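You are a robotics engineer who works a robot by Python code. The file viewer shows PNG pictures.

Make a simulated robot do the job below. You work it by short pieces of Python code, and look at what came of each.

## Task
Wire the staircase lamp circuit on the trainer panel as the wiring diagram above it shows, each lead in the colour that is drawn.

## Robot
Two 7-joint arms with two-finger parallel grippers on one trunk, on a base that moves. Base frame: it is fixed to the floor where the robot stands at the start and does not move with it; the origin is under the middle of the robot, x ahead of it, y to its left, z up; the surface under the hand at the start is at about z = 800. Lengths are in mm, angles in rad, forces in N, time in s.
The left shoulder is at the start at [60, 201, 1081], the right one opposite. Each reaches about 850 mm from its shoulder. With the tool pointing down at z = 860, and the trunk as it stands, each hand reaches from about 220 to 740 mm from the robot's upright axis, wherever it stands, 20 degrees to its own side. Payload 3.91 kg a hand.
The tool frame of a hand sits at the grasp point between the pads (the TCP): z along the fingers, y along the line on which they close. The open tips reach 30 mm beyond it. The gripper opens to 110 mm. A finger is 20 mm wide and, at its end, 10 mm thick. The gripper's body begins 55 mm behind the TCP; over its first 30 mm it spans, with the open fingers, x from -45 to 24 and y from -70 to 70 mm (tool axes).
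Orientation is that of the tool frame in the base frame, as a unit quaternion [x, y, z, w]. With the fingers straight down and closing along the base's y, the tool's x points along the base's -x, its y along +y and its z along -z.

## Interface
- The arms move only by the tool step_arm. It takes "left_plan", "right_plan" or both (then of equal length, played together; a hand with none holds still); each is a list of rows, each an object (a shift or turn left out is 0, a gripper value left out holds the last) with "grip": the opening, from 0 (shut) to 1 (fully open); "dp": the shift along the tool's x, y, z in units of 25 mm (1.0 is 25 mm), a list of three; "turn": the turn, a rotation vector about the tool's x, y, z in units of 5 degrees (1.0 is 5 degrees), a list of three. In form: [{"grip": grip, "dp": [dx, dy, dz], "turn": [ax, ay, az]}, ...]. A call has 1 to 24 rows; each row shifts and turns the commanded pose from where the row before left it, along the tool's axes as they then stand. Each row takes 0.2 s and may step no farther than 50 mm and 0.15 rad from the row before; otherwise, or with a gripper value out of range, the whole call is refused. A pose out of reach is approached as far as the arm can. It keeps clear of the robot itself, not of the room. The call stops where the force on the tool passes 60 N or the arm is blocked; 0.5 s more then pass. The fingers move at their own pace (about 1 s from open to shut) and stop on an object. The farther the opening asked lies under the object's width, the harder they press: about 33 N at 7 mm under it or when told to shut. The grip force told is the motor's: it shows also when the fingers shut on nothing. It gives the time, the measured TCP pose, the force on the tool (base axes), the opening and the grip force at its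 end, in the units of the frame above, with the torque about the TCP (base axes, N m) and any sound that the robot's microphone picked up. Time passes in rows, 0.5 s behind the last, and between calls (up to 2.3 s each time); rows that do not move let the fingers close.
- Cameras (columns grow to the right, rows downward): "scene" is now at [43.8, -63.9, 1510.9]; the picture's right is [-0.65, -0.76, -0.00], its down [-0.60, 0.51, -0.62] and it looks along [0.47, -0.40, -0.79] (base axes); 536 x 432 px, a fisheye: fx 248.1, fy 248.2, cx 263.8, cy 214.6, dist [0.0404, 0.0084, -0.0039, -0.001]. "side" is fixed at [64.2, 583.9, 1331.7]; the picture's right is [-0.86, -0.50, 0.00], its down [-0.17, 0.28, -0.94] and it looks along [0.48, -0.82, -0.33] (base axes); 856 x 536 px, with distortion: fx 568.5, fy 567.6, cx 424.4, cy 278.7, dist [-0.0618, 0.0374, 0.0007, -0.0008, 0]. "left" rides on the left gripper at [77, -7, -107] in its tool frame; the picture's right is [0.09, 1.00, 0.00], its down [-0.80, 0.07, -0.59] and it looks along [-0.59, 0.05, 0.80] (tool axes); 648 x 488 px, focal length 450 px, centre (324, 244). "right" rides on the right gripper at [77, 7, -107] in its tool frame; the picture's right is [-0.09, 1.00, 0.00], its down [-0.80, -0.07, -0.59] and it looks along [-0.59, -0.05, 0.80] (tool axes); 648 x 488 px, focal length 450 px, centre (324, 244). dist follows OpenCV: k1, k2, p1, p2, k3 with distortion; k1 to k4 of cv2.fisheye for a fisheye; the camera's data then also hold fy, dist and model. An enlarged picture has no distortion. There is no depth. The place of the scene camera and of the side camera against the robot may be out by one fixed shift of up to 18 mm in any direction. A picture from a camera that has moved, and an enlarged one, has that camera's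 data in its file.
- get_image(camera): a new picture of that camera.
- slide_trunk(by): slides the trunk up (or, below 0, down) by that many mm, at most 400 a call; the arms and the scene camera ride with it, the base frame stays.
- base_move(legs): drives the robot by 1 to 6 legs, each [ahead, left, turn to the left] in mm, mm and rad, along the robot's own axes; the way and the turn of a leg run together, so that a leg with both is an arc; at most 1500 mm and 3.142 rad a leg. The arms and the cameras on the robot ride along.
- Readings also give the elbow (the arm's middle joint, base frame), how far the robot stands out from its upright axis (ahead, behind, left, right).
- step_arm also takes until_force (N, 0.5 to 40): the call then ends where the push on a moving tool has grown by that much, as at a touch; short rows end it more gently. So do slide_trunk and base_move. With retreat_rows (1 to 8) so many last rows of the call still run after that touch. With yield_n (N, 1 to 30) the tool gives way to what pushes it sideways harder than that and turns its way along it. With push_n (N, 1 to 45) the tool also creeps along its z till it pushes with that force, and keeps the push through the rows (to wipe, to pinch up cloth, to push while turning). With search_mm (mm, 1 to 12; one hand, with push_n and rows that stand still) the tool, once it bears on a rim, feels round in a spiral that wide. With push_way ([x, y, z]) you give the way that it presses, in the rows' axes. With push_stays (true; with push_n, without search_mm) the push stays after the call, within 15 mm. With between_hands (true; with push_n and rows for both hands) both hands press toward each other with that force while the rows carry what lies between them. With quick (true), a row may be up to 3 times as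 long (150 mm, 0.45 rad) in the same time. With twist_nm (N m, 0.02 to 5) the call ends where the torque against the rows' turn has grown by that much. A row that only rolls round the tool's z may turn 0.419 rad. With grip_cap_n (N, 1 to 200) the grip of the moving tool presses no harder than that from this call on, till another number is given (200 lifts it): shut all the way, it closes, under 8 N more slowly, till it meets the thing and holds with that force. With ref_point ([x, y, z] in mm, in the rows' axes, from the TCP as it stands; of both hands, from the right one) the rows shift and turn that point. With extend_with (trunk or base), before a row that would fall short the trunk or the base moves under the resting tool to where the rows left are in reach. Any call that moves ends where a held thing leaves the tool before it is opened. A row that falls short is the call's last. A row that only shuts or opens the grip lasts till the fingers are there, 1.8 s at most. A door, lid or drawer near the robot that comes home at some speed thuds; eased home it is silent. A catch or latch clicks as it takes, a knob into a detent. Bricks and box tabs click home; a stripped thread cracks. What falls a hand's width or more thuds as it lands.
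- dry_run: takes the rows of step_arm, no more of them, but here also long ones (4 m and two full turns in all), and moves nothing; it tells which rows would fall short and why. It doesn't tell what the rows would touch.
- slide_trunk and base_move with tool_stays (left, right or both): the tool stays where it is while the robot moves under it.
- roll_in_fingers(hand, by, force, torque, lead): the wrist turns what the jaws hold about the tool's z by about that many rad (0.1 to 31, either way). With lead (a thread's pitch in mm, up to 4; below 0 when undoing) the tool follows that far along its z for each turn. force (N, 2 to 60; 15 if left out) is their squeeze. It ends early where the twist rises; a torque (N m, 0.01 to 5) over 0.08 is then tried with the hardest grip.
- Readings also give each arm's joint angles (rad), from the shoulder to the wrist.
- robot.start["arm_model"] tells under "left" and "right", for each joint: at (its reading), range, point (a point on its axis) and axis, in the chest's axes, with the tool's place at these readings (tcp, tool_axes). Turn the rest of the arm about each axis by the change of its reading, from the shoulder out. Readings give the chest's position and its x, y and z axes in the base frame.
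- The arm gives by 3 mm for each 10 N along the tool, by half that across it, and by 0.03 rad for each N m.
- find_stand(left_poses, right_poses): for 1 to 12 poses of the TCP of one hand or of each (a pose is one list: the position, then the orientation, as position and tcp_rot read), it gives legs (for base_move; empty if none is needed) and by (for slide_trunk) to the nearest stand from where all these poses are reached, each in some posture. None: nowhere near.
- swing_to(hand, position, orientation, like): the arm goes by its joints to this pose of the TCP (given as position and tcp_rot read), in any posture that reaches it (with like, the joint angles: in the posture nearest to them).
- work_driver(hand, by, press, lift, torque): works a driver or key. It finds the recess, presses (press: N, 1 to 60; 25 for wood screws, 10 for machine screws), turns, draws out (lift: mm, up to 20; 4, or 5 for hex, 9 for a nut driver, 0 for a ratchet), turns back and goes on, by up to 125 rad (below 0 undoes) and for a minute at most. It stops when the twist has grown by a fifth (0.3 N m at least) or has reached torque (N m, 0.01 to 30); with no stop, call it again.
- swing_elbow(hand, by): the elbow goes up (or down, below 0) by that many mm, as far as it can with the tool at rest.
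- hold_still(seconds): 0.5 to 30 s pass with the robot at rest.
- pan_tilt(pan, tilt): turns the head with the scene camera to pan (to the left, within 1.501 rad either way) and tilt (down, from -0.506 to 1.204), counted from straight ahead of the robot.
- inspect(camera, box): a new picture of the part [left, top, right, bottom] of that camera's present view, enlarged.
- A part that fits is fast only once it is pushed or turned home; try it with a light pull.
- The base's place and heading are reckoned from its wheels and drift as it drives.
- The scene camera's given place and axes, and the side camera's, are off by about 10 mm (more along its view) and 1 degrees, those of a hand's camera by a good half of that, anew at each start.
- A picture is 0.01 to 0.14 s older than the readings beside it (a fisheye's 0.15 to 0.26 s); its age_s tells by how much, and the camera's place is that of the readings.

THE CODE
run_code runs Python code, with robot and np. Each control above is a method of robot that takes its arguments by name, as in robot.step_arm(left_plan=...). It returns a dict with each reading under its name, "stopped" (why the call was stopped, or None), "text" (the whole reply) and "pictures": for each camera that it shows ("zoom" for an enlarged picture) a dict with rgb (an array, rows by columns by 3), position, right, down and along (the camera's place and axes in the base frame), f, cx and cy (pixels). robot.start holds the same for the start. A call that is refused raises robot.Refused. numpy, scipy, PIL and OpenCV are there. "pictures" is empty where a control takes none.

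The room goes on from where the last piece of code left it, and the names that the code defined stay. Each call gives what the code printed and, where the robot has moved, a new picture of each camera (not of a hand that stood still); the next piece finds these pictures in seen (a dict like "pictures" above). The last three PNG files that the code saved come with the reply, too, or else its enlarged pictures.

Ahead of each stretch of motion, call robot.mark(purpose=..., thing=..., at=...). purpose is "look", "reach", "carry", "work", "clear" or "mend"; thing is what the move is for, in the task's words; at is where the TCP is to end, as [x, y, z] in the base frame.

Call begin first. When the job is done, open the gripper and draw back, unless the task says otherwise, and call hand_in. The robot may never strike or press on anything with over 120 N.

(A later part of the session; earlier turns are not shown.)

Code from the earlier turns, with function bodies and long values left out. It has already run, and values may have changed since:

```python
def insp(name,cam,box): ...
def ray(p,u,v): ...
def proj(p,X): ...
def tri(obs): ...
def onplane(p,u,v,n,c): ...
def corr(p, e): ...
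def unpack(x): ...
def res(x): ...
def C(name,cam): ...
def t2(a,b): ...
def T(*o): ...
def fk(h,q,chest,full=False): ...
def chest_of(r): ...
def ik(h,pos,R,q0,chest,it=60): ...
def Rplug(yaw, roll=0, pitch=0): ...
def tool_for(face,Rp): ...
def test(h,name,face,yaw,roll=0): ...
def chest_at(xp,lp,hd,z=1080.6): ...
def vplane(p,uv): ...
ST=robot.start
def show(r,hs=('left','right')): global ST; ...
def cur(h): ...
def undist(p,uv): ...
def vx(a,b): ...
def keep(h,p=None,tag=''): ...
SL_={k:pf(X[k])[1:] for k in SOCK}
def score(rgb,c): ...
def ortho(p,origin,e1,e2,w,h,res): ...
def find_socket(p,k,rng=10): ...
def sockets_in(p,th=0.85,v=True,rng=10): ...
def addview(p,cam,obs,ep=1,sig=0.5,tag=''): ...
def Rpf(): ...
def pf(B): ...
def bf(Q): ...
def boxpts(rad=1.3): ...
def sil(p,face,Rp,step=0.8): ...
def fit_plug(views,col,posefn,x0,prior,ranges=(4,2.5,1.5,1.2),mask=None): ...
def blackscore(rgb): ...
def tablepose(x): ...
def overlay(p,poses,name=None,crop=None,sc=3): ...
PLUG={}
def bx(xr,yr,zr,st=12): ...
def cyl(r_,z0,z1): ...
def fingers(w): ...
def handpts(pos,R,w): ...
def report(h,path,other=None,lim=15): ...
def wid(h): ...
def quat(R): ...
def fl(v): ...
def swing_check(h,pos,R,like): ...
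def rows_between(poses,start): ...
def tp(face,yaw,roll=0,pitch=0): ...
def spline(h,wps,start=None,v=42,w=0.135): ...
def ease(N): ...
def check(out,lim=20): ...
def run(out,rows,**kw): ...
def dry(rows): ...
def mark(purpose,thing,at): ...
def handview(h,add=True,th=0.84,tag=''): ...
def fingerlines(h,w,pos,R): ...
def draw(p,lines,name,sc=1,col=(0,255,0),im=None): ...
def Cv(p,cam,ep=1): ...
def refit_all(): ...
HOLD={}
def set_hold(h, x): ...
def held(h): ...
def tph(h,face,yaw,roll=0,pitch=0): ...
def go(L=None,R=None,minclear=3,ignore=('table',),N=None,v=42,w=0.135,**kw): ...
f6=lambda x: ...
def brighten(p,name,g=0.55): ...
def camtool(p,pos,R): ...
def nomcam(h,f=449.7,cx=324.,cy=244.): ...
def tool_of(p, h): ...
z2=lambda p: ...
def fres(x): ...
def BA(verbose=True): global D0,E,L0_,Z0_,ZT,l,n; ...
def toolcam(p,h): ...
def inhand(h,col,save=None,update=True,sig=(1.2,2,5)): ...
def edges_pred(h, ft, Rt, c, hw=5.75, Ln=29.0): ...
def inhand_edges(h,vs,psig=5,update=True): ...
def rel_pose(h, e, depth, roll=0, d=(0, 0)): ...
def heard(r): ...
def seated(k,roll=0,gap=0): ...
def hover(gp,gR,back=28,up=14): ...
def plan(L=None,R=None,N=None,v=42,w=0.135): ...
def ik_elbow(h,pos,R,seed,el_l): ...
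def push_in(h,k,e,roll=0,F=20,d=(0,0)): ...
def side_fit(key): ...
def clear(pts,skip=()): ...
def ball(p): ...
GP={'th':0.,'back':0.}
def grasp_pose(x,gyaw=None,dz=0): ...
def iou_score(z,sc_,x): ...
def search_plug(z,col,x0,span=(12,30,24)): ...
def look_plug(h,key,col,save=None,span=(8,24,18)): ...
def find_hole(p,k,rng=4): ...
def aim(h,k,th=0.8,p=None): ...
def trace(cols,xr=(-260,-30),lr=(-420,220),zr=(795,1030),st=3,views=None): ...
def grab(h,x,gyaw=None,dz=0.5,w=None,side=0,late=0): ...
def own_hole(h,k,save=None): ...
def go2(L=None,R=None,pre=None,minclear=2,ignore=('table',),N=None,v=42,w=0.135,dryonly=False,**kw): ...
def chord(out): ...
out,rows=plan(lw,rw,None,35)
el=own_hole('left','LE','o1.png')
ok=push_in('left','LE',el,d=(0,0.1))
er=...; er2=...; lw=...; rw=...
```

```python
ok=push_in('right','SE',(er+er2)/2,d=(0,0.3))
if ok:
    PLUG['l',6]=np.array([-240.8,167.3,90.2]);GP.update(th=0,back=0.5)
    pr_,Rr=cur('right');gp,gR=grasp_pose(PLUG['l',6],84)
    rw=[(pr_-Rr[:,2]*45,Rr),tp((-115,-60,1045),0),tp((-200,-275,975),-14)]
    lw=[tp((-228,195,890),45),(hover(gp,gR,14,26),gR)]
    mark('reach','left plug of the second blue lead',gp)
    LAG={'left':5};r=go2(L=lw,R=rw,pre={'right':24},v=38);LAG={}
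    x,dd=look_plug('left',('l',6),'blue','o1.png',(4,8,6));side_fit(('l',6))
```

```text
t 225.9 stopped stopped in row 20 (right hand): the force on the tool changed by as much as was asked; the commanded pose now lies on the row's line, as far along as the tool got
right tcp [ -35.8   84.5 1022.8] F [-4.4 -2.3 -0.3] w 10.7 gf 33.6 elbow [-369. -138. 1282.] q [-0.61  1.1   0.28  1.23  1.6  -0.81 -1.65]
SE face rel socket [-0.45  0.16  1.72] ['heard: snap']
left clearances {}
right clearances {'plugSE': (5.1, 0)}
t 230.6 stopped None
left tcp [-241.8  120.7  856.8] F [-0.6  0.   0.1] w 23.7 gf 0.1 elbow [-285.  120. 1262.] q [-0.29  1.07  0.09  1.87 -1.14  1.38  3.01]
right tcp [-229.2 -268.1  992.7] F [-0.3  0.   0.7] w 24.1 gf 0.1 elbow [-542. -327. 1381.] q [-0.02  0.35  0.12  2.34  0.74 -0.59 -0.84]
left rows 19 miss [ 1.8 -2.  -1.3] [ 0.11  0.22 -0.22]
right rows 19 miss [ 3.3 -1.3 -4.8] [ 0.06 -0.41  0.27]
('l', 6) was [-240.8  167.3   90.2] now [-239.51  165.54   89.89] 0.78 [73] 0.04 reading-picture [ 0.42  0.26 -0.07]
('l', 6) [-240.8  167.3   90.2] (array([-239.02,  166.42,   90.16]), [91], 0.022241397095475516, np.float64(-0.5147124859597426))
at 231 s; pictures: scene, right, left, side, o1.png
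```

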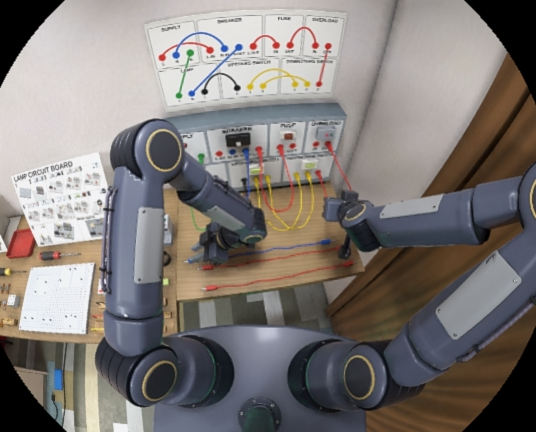

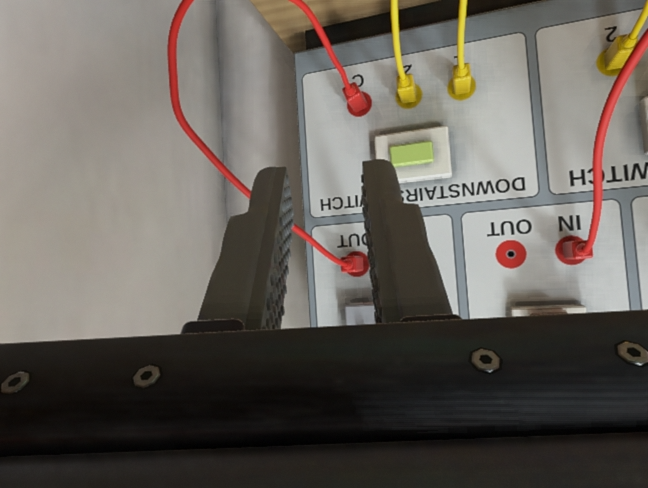

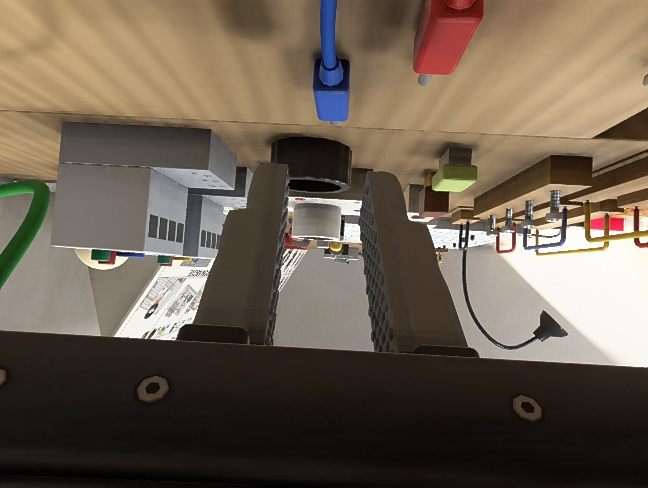

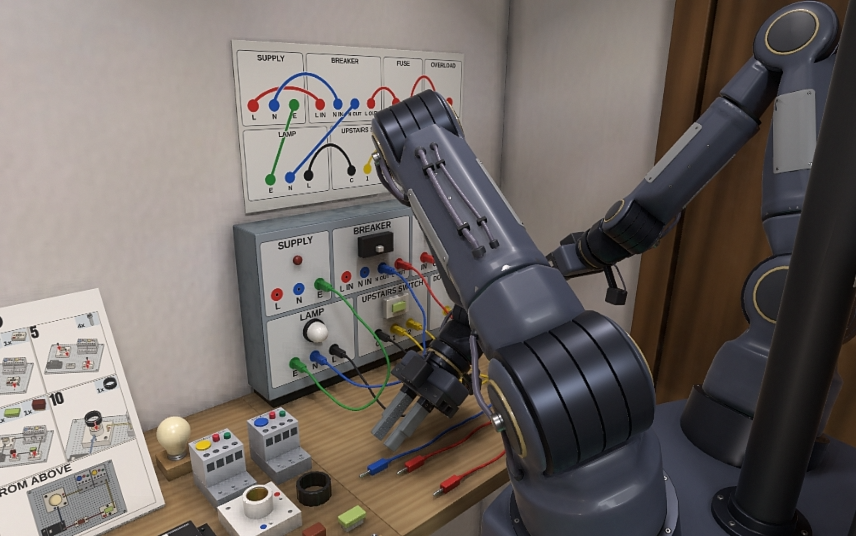

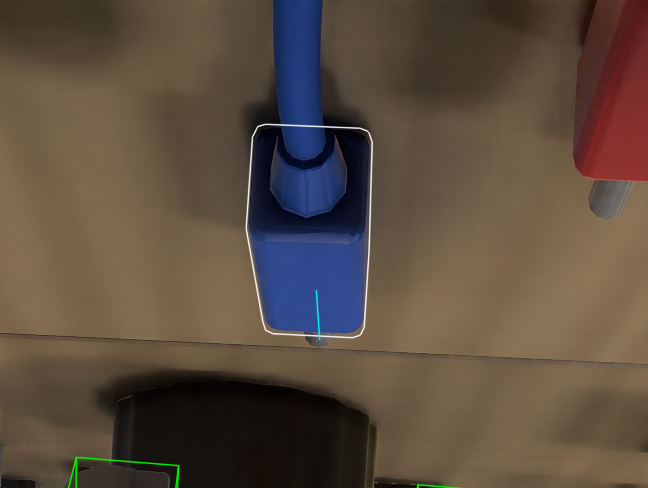

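```python
GP.update(th=0,back=1)
xl=np.array([-239.4,166.5,90]);gp,gR=grasp_pose(xl,83,0.2)
t=robot.dry_run(left_plan=rows_between([(gp,gR)],cur('left')))['text'];print(t);assert t.strip()=='every row is in reach'
r=grab('left',xl,83,0.2)
```

```text
every row is in reach
t 232.1 stopped None
left tcp [-242.1  134.3  824.4] F [ 0.2 -0.  -0.6] w 11.0 gf 32.8 elbow [-287.   82. 1252.] q [-0.38  1.14 -0.08  1.87 -1.11  1.21  3.02]
miss [-0.7  2.3  1.1] low corner 802.5
left hold [-2.77  0.   40.05] 130.19 nominal [-4.37  0.   40.13] 130.0
[[371.0, 71.0], [356.0, 297.0], [322.0, 395.0]]
at 232 s; pictures: scene, left, side, 327_zoom.png
```

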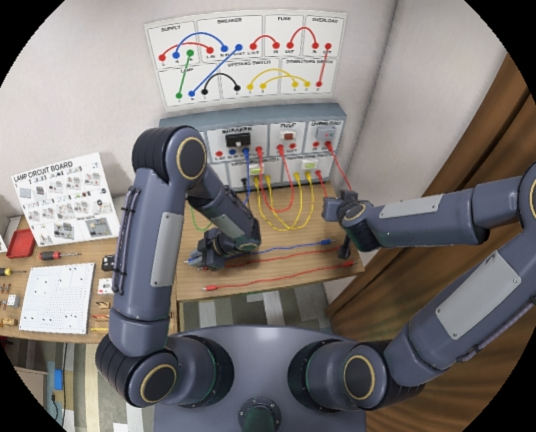

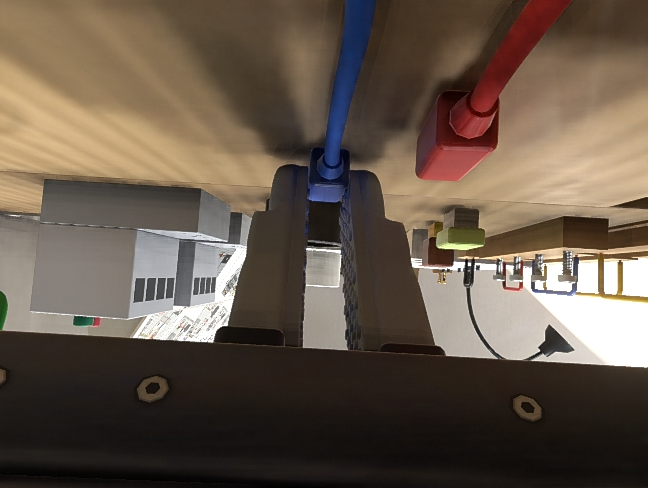

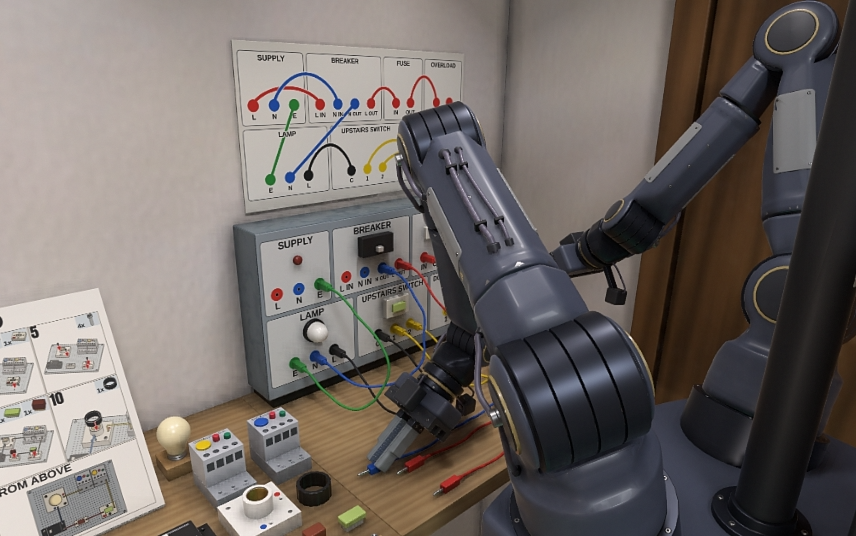

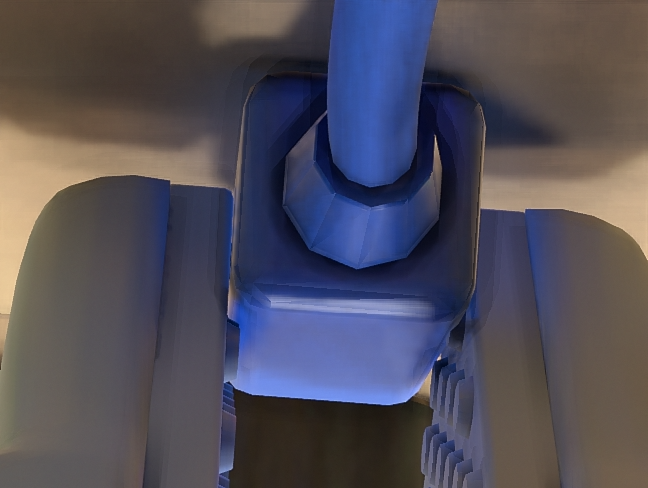

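```python
inhand_edges('left',[77,303,400])
GP.update(th=0,back=2)
PLUG['r',6]=np.array([-241,-285,-90.]);gp,gR=grasp_pose(PLUG['r',6],-86)
lw=[tph('left',(-238,160,824),77),tph('left',(-225,130,848),44),tph('left',(-205,100,860),14)]
rw=[tp((-225,-285,905),-48),(hover(gp,gR,12,26),gR,24)]
mark('reach','right plug of the second blue lead',gp)
LAG={'right':3};r=go2(L=lw,R=rw,v=35);LAG={}
x,dd=look_plug('right',('r',6),'blue','o1.png')
print(PLUG['r',7],fit_plug([Cv(robot.get_image(camera='right')['pictures']['right'],'right')],'red',tablepose,PLUG['r',7],np.array([9,9,20])))
```

```text
left along,up,nose-down [0.02 0.3  0.03] pred [[371.0, 77.0], [355.0, 303.0], [321.0, 400.0]]
left clearances {}
right clearances {}
t 235.3 stopped None
left tcp [-236.5   92.5  883.4] F [ 0.4 -0.6 -0.2] w 11.0 gf 32.9 elbow [-327.  120. 1314.] q [-0.42  0.9  -0.04  2.43 -2.19  1.13  2.97]
right tcp [-244.1 -238.1  857.5] F [1.2 0.6 0.2] w 24.1 gf 0.1 elbow [-345. -234. 1246.] q [-0.26  1.11  0.16  1.8   1.74 -1.39 -0.31]
left rows 14 miss [-0.   0.3 -0.1] [ 0.03  0.15 -0.05]
right rows 14 miss [-1.3  2.2  0.7] [ 0.02 -0.27 -0.05]
('r', 6) was [-241. -285.  -90.] now [-240.01 -284.91  -89.53] 0.83 [75] 0.04 reading-picture [-1.01 -0.06 -0.01]
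[-271.07 -331.33  -89.5 ] (array([-270.14, -327.05,  -90.03]), [53], 0.0825601419834796, np.float64(-0.5144332708872805))
at 235 s; pictures: scene, right, left, side, o1.png
```

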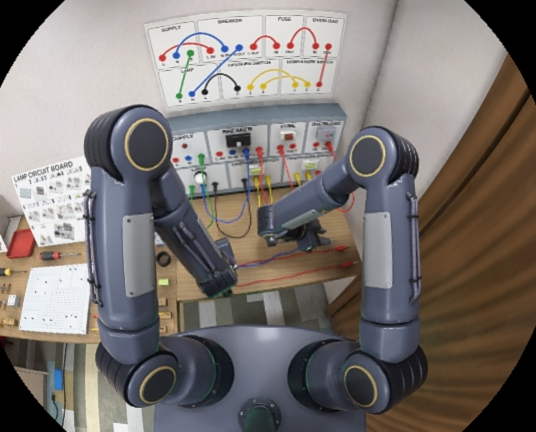

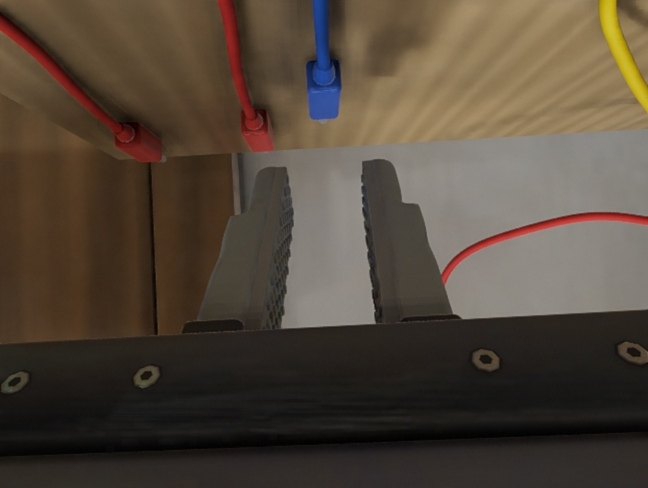

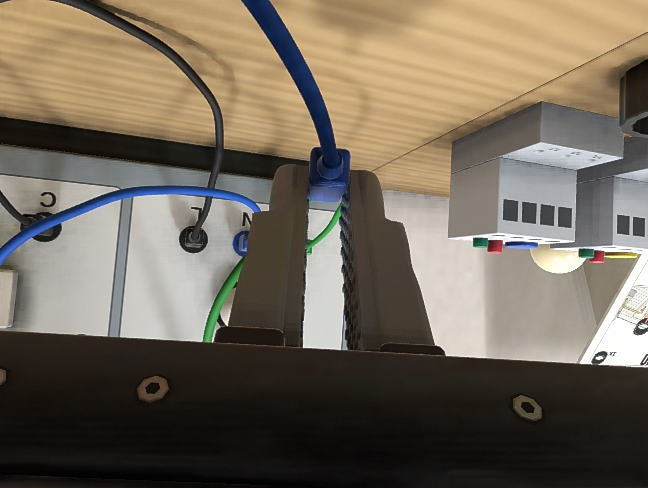

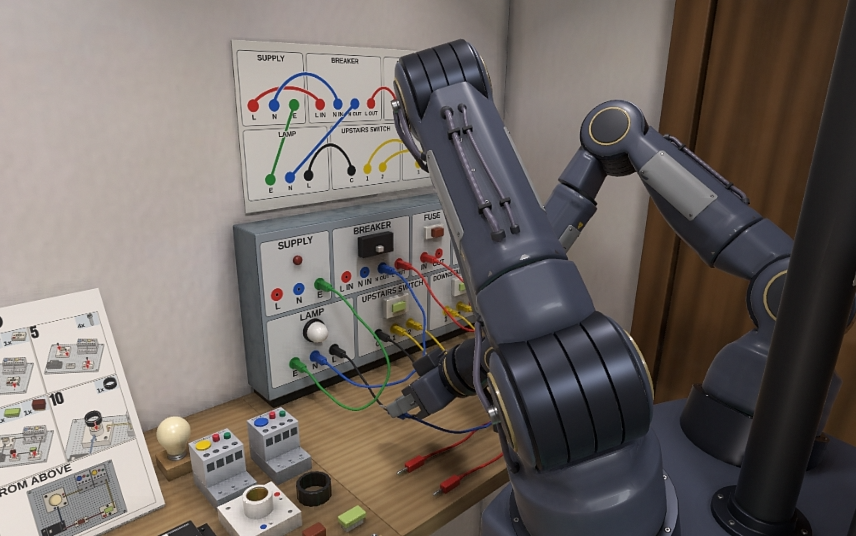

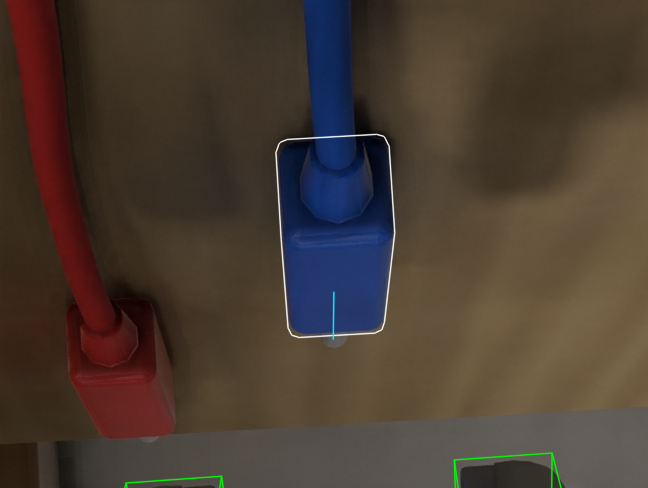

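```python
r=grab('right',np.array([-240.8,-285.0,-89.5]),-87,0.0)
```

```text
t 237.2 stopped None
right tcp [-241.9 -251.   824. ] F [ 0.9  0.3 -0.3] w 10.8 gf 33.2 elbow [-327. -238. 1224.] q [-0.23  1.19  0.13  1.75  1.7  -1.35 -0.29]
miss [-0.  -1.5  0.9] low corner 802.1
right hold [-4.08  0.   41.06] 130.09 nominal [-4.37  0.   40.13] 130.0
[[311.0, 66.0], [323.0, 279.0], [348.0, 373.0]]
at 237 s; pictures: scene, right, side, 336_zoom.png
```

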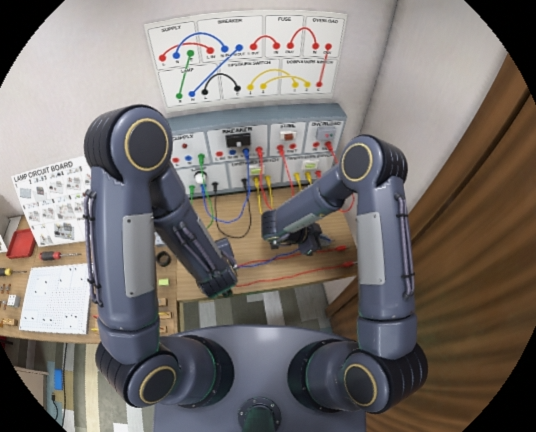

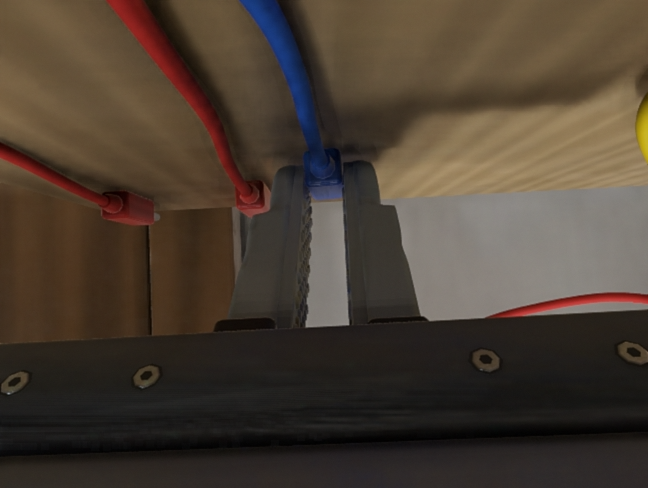

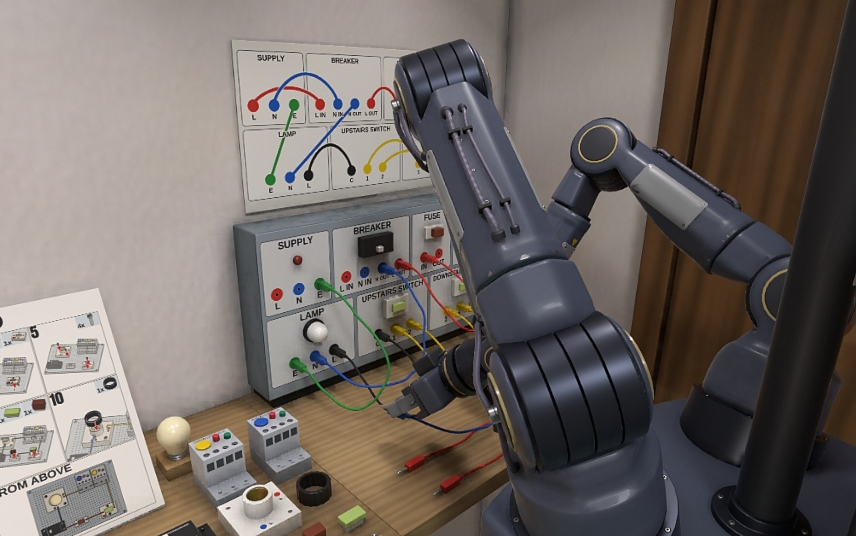

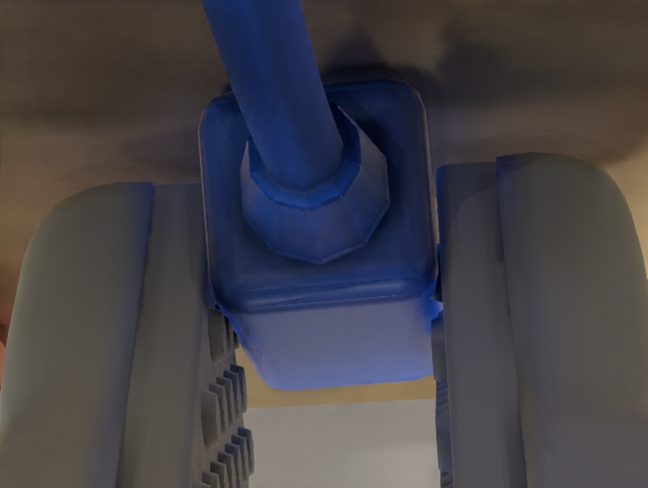

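```python
inhand_edges('right',[87,298,385])
rw=[tph('right',(-240,-280,826),-82),tph('right',(-228,-215,895),-42),tph('right',(-200,-90,985),-10),tph('right',(-120,-18,1008),0),tph('right',(-42,*SL_['BNI']),0)]
lw=[tph('left',(-205,120,920),6),tph('left',(-175,135,995),0),tph('left',(-110,131,1008),0),tph('left',(-44,*SL_['SN']),0)]
LAG={'left':3};out,rows=plan(lw,rw,None,35);print(chord(out));assert chord(out).max()<375
mark('carry','second blue lead to supply N and breaker N IN',tph('right',(0,*SL_['BNI']),0)[0])
r=go2(L=lw,R=rw,v=35);LAG={}
er=aim('right','BNI');er2=own_hole('right','BNI');el=aim('left','SN');el2=own_hole('left','SN')
report('right',[tph('right',(0,*SL_['BNI']),0)+(w_,) for w_ in(11,24)],None,20)
```

```text
right along,up,nose-down [0.15 0.94 0.67] pred [[312.0, 86.0], [325.0, 300.0], [349.0, 385.0]]
[348. 340. 331. 329. 332. 333. 334. 322. 297. 274. 255. 238. 208. 175. 154. 140. 136. 135.]
left clearances {'other': (-1.9, 17)}
right clearances {'other': (-1.9, 17)}
t 241.9 stopped None
left tcp [ -77.   123.2 1023. ] F [ 0.4  0.1 -0.2] w 11.0 gf 32.8 elbow [-412.  248. 1378.] q [-0.21  0.41 -0.12  2.05 -2.02  0.46  2.01]
right tcp [ -78.2  -10.9 1026.3] F [-0.6 -0.5 -0.3] w 10.8 gf 32.9 elbow [-402. -216. 1325.] q [-0.43  0.86  0.31  1.64  1.37 -0.73 -1.42]
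left rows 18 miss [-0.6 -0.8 -0.2] [-0.12 -0.31  0.25]
right rows 18 miss [-1.7  0.1  4.3] [ 0.17 -0.55 -0.06]
BNI seen [('SN', [-1.0, -0.1], 0.86), ('BLI', [-0.6, 0.1], 0.85)] face rel. socket (picture) [-43.09   0.44   3.44] (reading) [-43.51   0.1    4.66]
BNI hole off [-2. -4.] 0.52 face rel socket [-43.09   1.75   7.52]
SN seen [('SL', [-0.0, -0.1], 0.99), ('BLI', [0.4, 0.1], 0.87)] face rel. socket (picture) [-44.    -0.49  -0.22] (reading) [-44.51  -0.7   -0.02]
SN hole off [ 0.1 -0.2] 0.9 face rel socket [-44.    -0.48  -0.09]
right clearances {'brk': (5.8, 0), 'panel': (4.9, 0), 'brkb': (5.3, 1), 'plugBNO': (6.2, 1)}
at 242 s; pictures: scene, right, left, side, 341_zoom.png, 343_zoom.png
```

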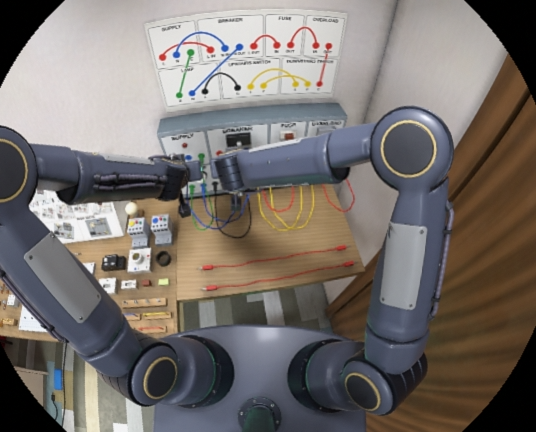

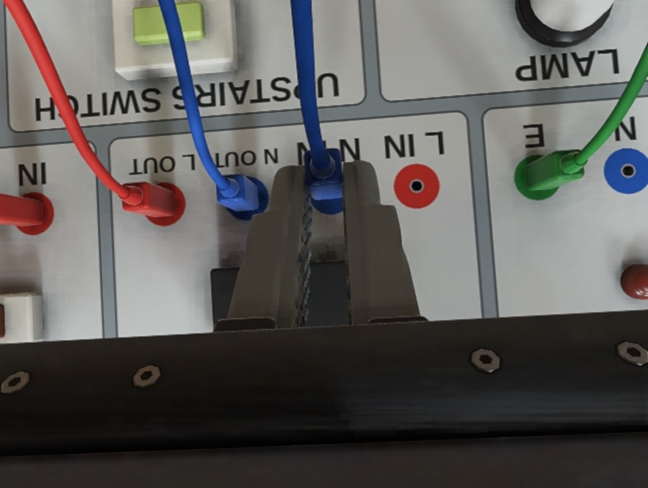

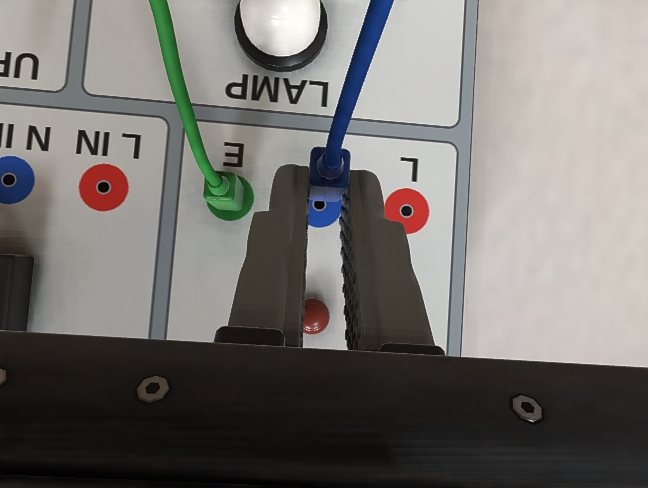

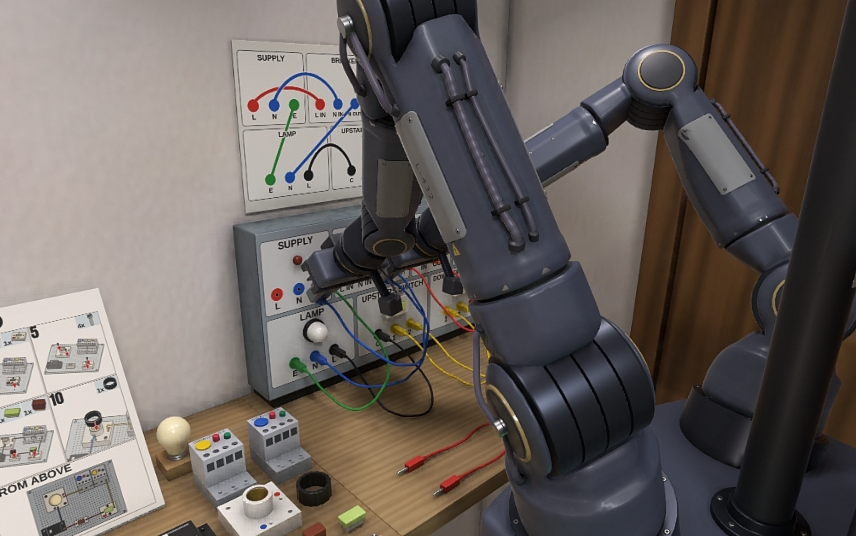

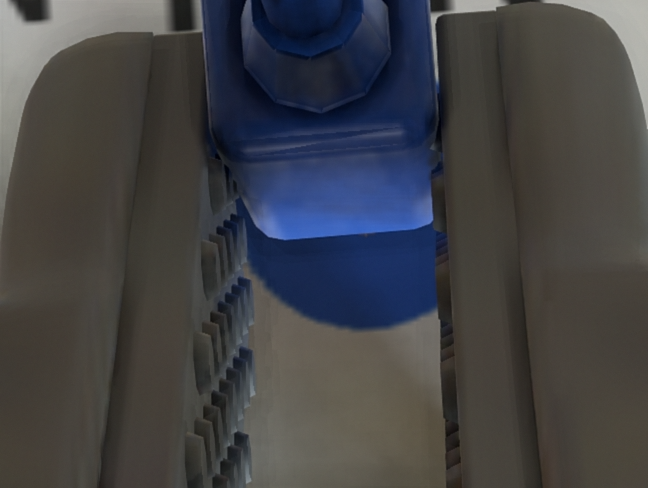

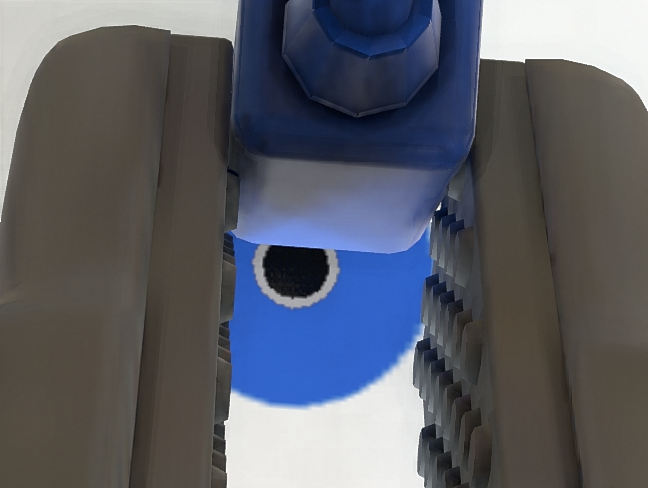

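```python
import inspect as _i
er3=aim('right','BNI'); el3=aim('left','SN')
for c_ in ('side','scene','right'):
    p=robot.get_image(camera=c_)['pictures'][c_]
    from PIL import Image
    Image.fromarray(p['rgb']).save(f'v_{c_}.png')
print(pf(held('right')[0]),pf(held('left')[0]))
```

```text
BNI seen [('SN', [-1.0, -0.1], 0.86), ('BLI', [-0.6, 0.1], 0.85)] face rel. socket (picture) [-43.09   0.44   3.44] (reading) [-43.51   0.1    4.66]
SN seen [('SL', [-0.0, -0.1], 0.99), ('BLI', [0.4, 0.1], 0.87)] face rel. socket (picture) [-44.    -0.49  -0.22] (reading) [-44.51  -0.7   -0.02]
[ -43.51  -10.91 1004.41] [-44.51 123.32 999.72]
at 242 s; pictures: v_side.png, v_scene.png, v_right.png
```

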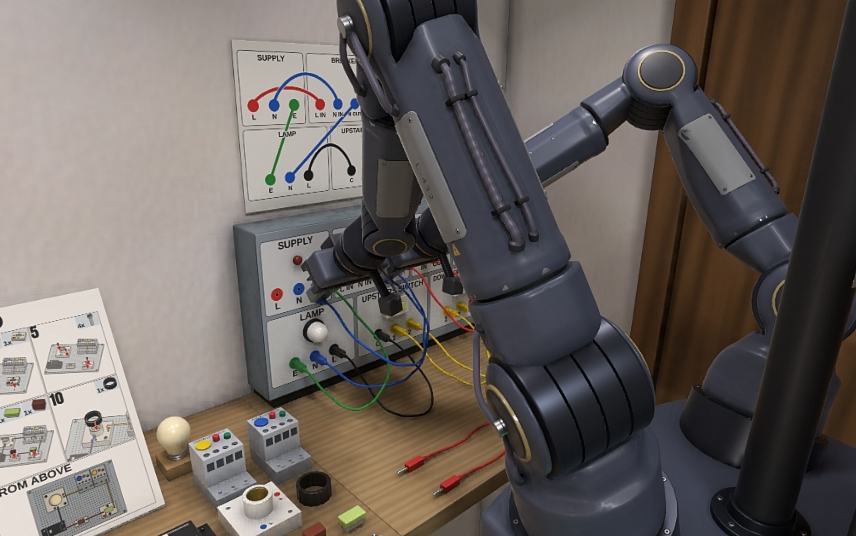

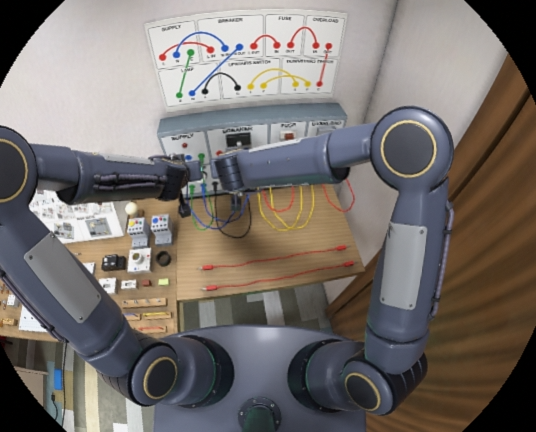

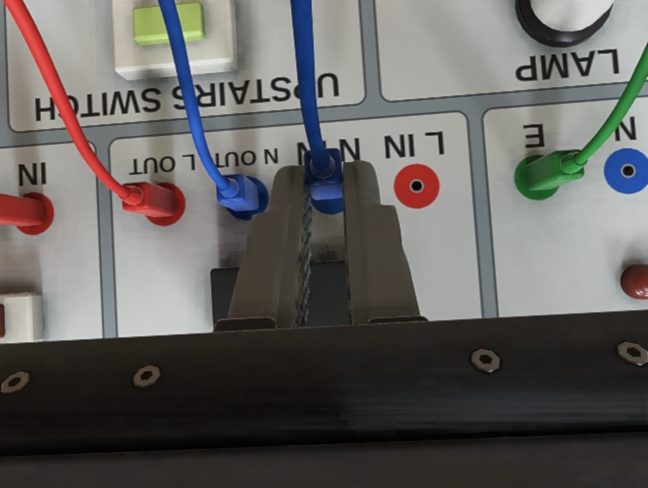

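```python
ok=push_in('right','BNI',er3,d=(0,0.3));print(ok)
el=aim('left','SN')
```

```text
t 246.2 stopped stopped in row 18 (right hand): the force on the tool changed by as much as was asked; the commanded pose now lies on the row's line, as far along as the tool got
right tcp [ -36.7  -11.9 1022.8] F [-4.2 -1.5  2.2] w 10.8 gf 33.3 elbow [-381. -212. 1305.] q [-0.42  0.94  0.31  1.46  1.47 -0.72 -1.6 ]
BNI face rel socket [-2.5  -1.27  0.48] ['heard: snap']
True
SN seen [('SL', [-0.1, -0.1], 0.99), ('BLI', [0.4, 0.1], 0.87)] face rel. socket (picture) [-43.8   -0.56   0.1 ] (reading) [-44.29  -0.74   0.18]
at 246 s; pictures: scene, right, side
```

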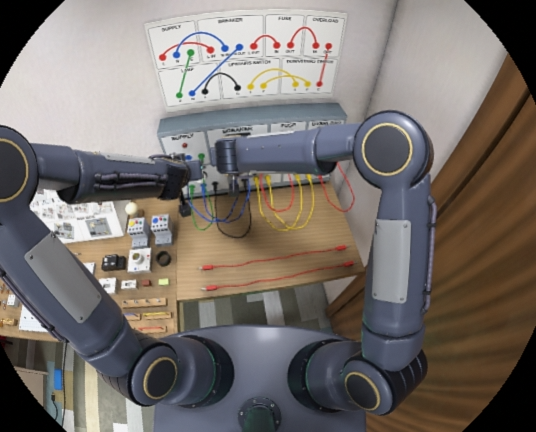

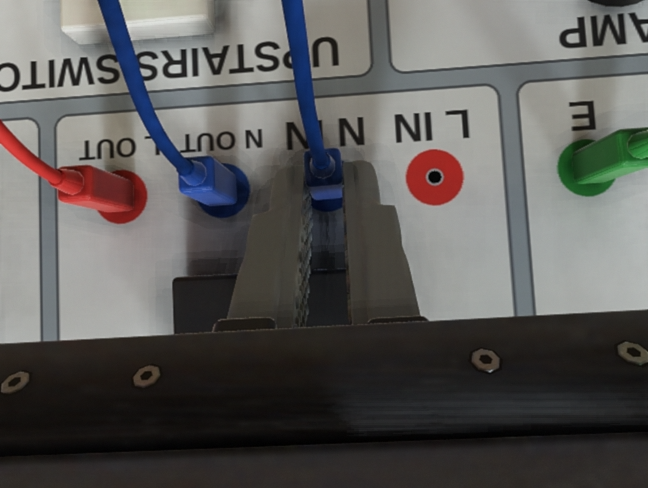

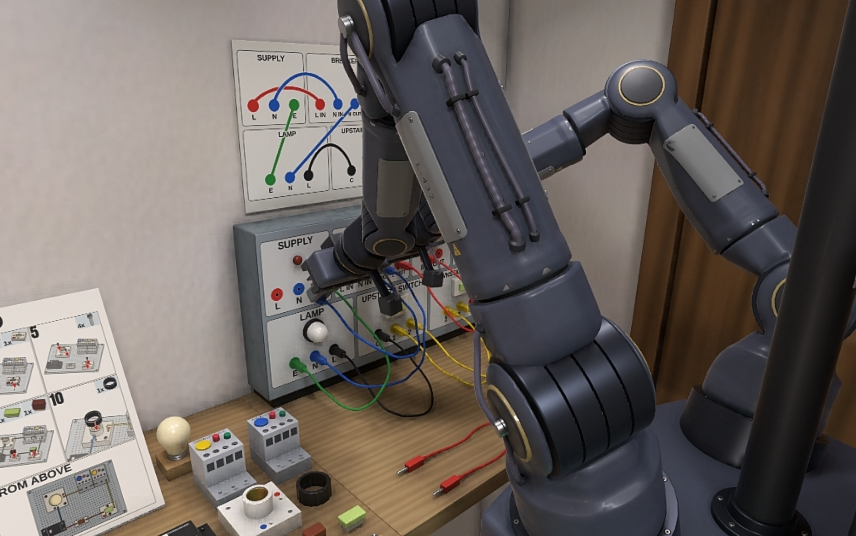

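```python
ok=push_in('left','SN',el,d=(0,0.2));print(ok)
import linecache
```

```text
t 250.6 stopped stopped in row 18 (left hand): the force on the tool changed by as much as was asked; the commanded pose now lies on the row's line, as far along as the tool got
left tcp [ -35.2  123.  1024.3] F [-4.   1.1  2.6] w 11.0 gf 32.8 elbow [-390.  236. 1370.] q [-0.19  0.5  -0.15  1.89 -1.89  0.38  1.85]
SN face rel socket [-2.87 -1.15  0.98] ['heard: snap']
True
at 251 s; pictures: scene, left, side
```

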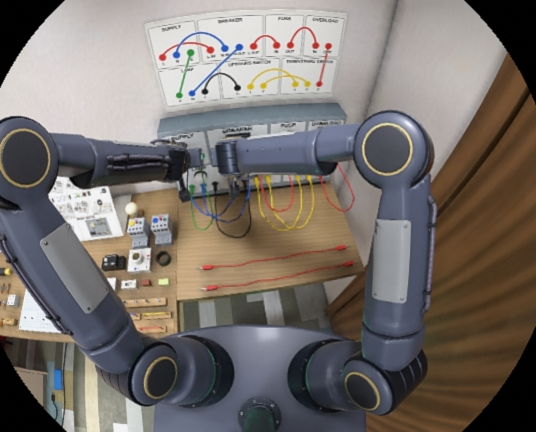

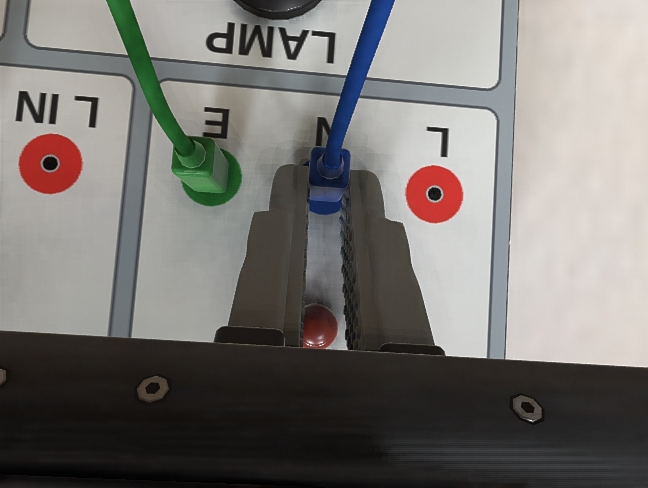

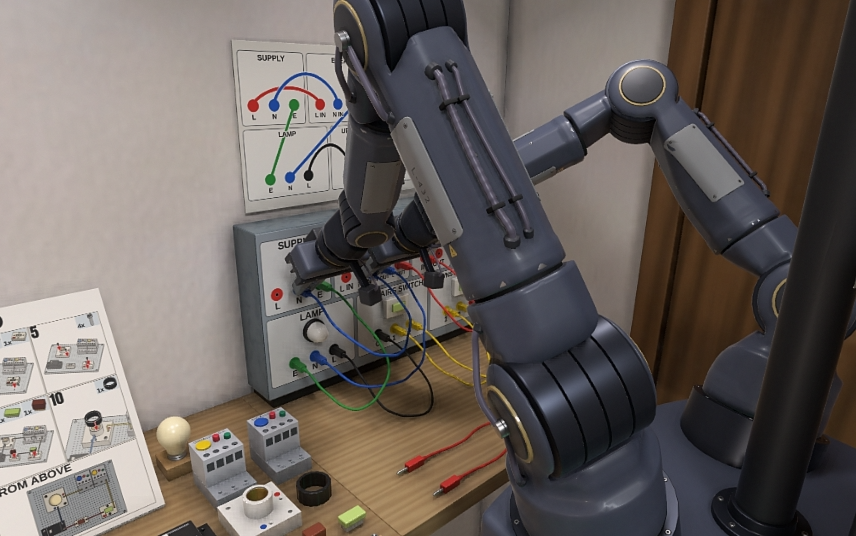

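```python
ks=[k for k in linecache.cache if not k.endswith('.py') or 'piece' in k or 'code' in k]
x7=side_fit(('l',7))
PLUG['l',7]=np.array([-270.8,124.0,90.1]);GP.update(th=0,back=1)
pr_,Rr=cur('right');pl_,Rl=cur('left');gp,gR=grasp_pose(PLUG['l',7],82)
rw=[(pr_-Rr[:,2]*45,Rr),tp((-135,-110,1045),0),tp((-205,-275,975),-14)]
lw=[(pl_-Rl[:,2]*45,Rl),tp((-160,140,1035),5),tp((-250,145,930),45),(hover(gp,gR,14,26),gR)]
for h in('left','right'): ST[h+'_gripper_width']=24
LAG={'left':2};out,rows=plan(lw,rw,None,38);check(out,25);print(len(rows['left']))
print(robot.dry_run(left_plan=rows_between(out['left'][1::2]+[(gp,gR)],cur('left')))['text'])
print(robot.dry_run(right_plan=rows_between(out['right'][1::2],cur('right')))['text']);LAG={}
```

```text
('l', 7) [-270.77  125.     90.11] (array([-269.15,  122.38,   89.99]), [84], 0.02387115176314694, np.float64(-0.34839021867466285))
left clearances {'sup': (15.8, 0), 'panel': (5.8, 1), 'plugSE': (7.5, 0), 'plugSN': (3.9, 1), 'other': (-2.5, 1)}
right clearances {'brk': (4.1, 0), 'panel': (18.8, 0), 'brkb': (4.6, 0), 'plugBNO': (11.4, 0), 'plugBNI': (5.2, 0), 'other': (-2.5, 1)}
20
every row is in reach
every row is in reach
at 251 s; pictures: scene, side, 355_zoom.png
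```

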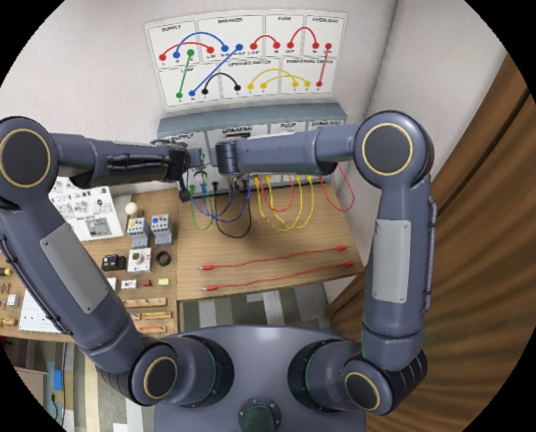

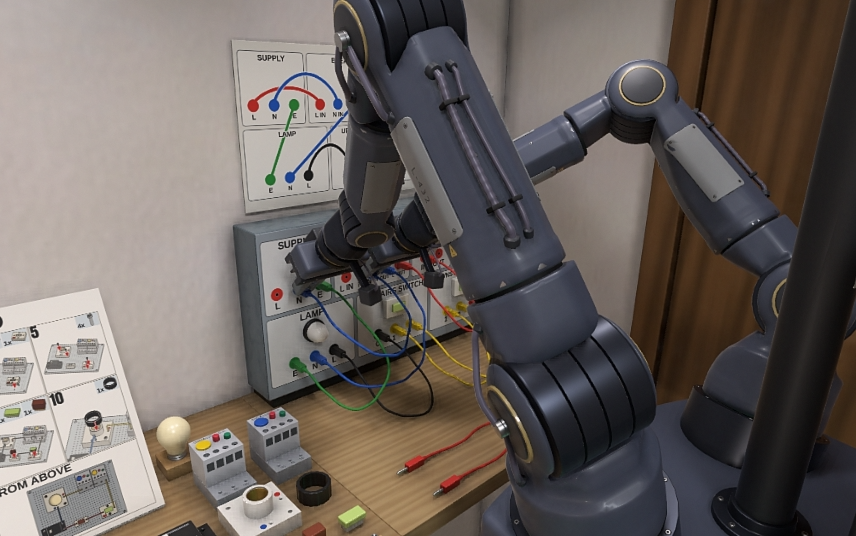

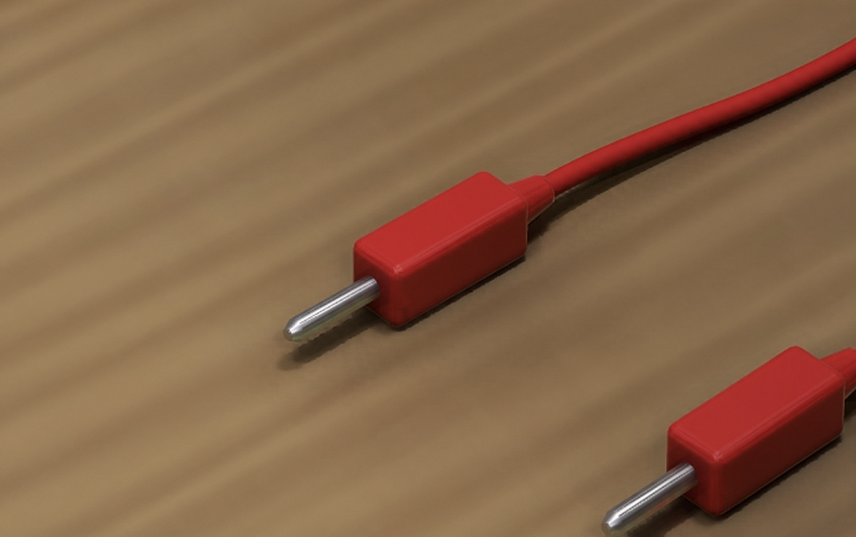

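```python
PLUG['l',7]=x7+[-1.2,1.0,0];gp,gR=grasp_pose(PLUG['l',7],82)
lw=[(pl_-Rl[:,2]*45,Rl),tp((-160,140,1035),5),tp((-250,145,930),45),(hover(gp,gR,14,26),gR)]
mark('reach','left plug of the third red lead',gp)
LAG={'left':1};r=go2(L=lw,R=rw,pre={'left':24,'right':24},v=38);LAG={}
x,dd=look_plug('left',('l',7),'red','o1.png',(4,8,6))
```

```text
left clearances {'panel': (5.8, 0), 'plugSE': (7.5, 0), 'plugSN': (3.9, 0), 'other': (-2.6, 1)}
right clearances {'brk': (4.1, 0), 'brkb': (4.6, 0), 'plugBNO': (11.4, 0), 'plugBNI': (5.2, 0), 'other': (-2.6, 1)}
t 255.8 stopped None
left tcp [-270.9   78.7  857.7] F [1.  0.1 0. ] w 23.4 gf 0.0 elbow [-314.   60. 1271.] q [-0.51  1.11 -0.    1.86 -0.98  1.31  3.01]
right tcp [-238.3 -267.   995.5] F [ 0.   0.3 -0.2] w 23.6 gf 0.1 elbow [-547. -332. 1377.] q [ 0.03  0.33  0.19  2.36  0.8  -0.61 -0.9 ]
left rows 21 miss [ 3.3  0.4 -0.4] [-0.03  0.01 -0.15]
right rows 21 miss [-0.8 -0.1 -2. ] [-0.06 -0.05  0.21]
('l', 7) was [-270.35  123.38   89.99] now [-268.57  122.95   89.85] 0.77 [69] 0.11 reading-picture [-1.01  0.36  1.62]
at 256 s; pictures: scene, right, left, side, o1.png
```

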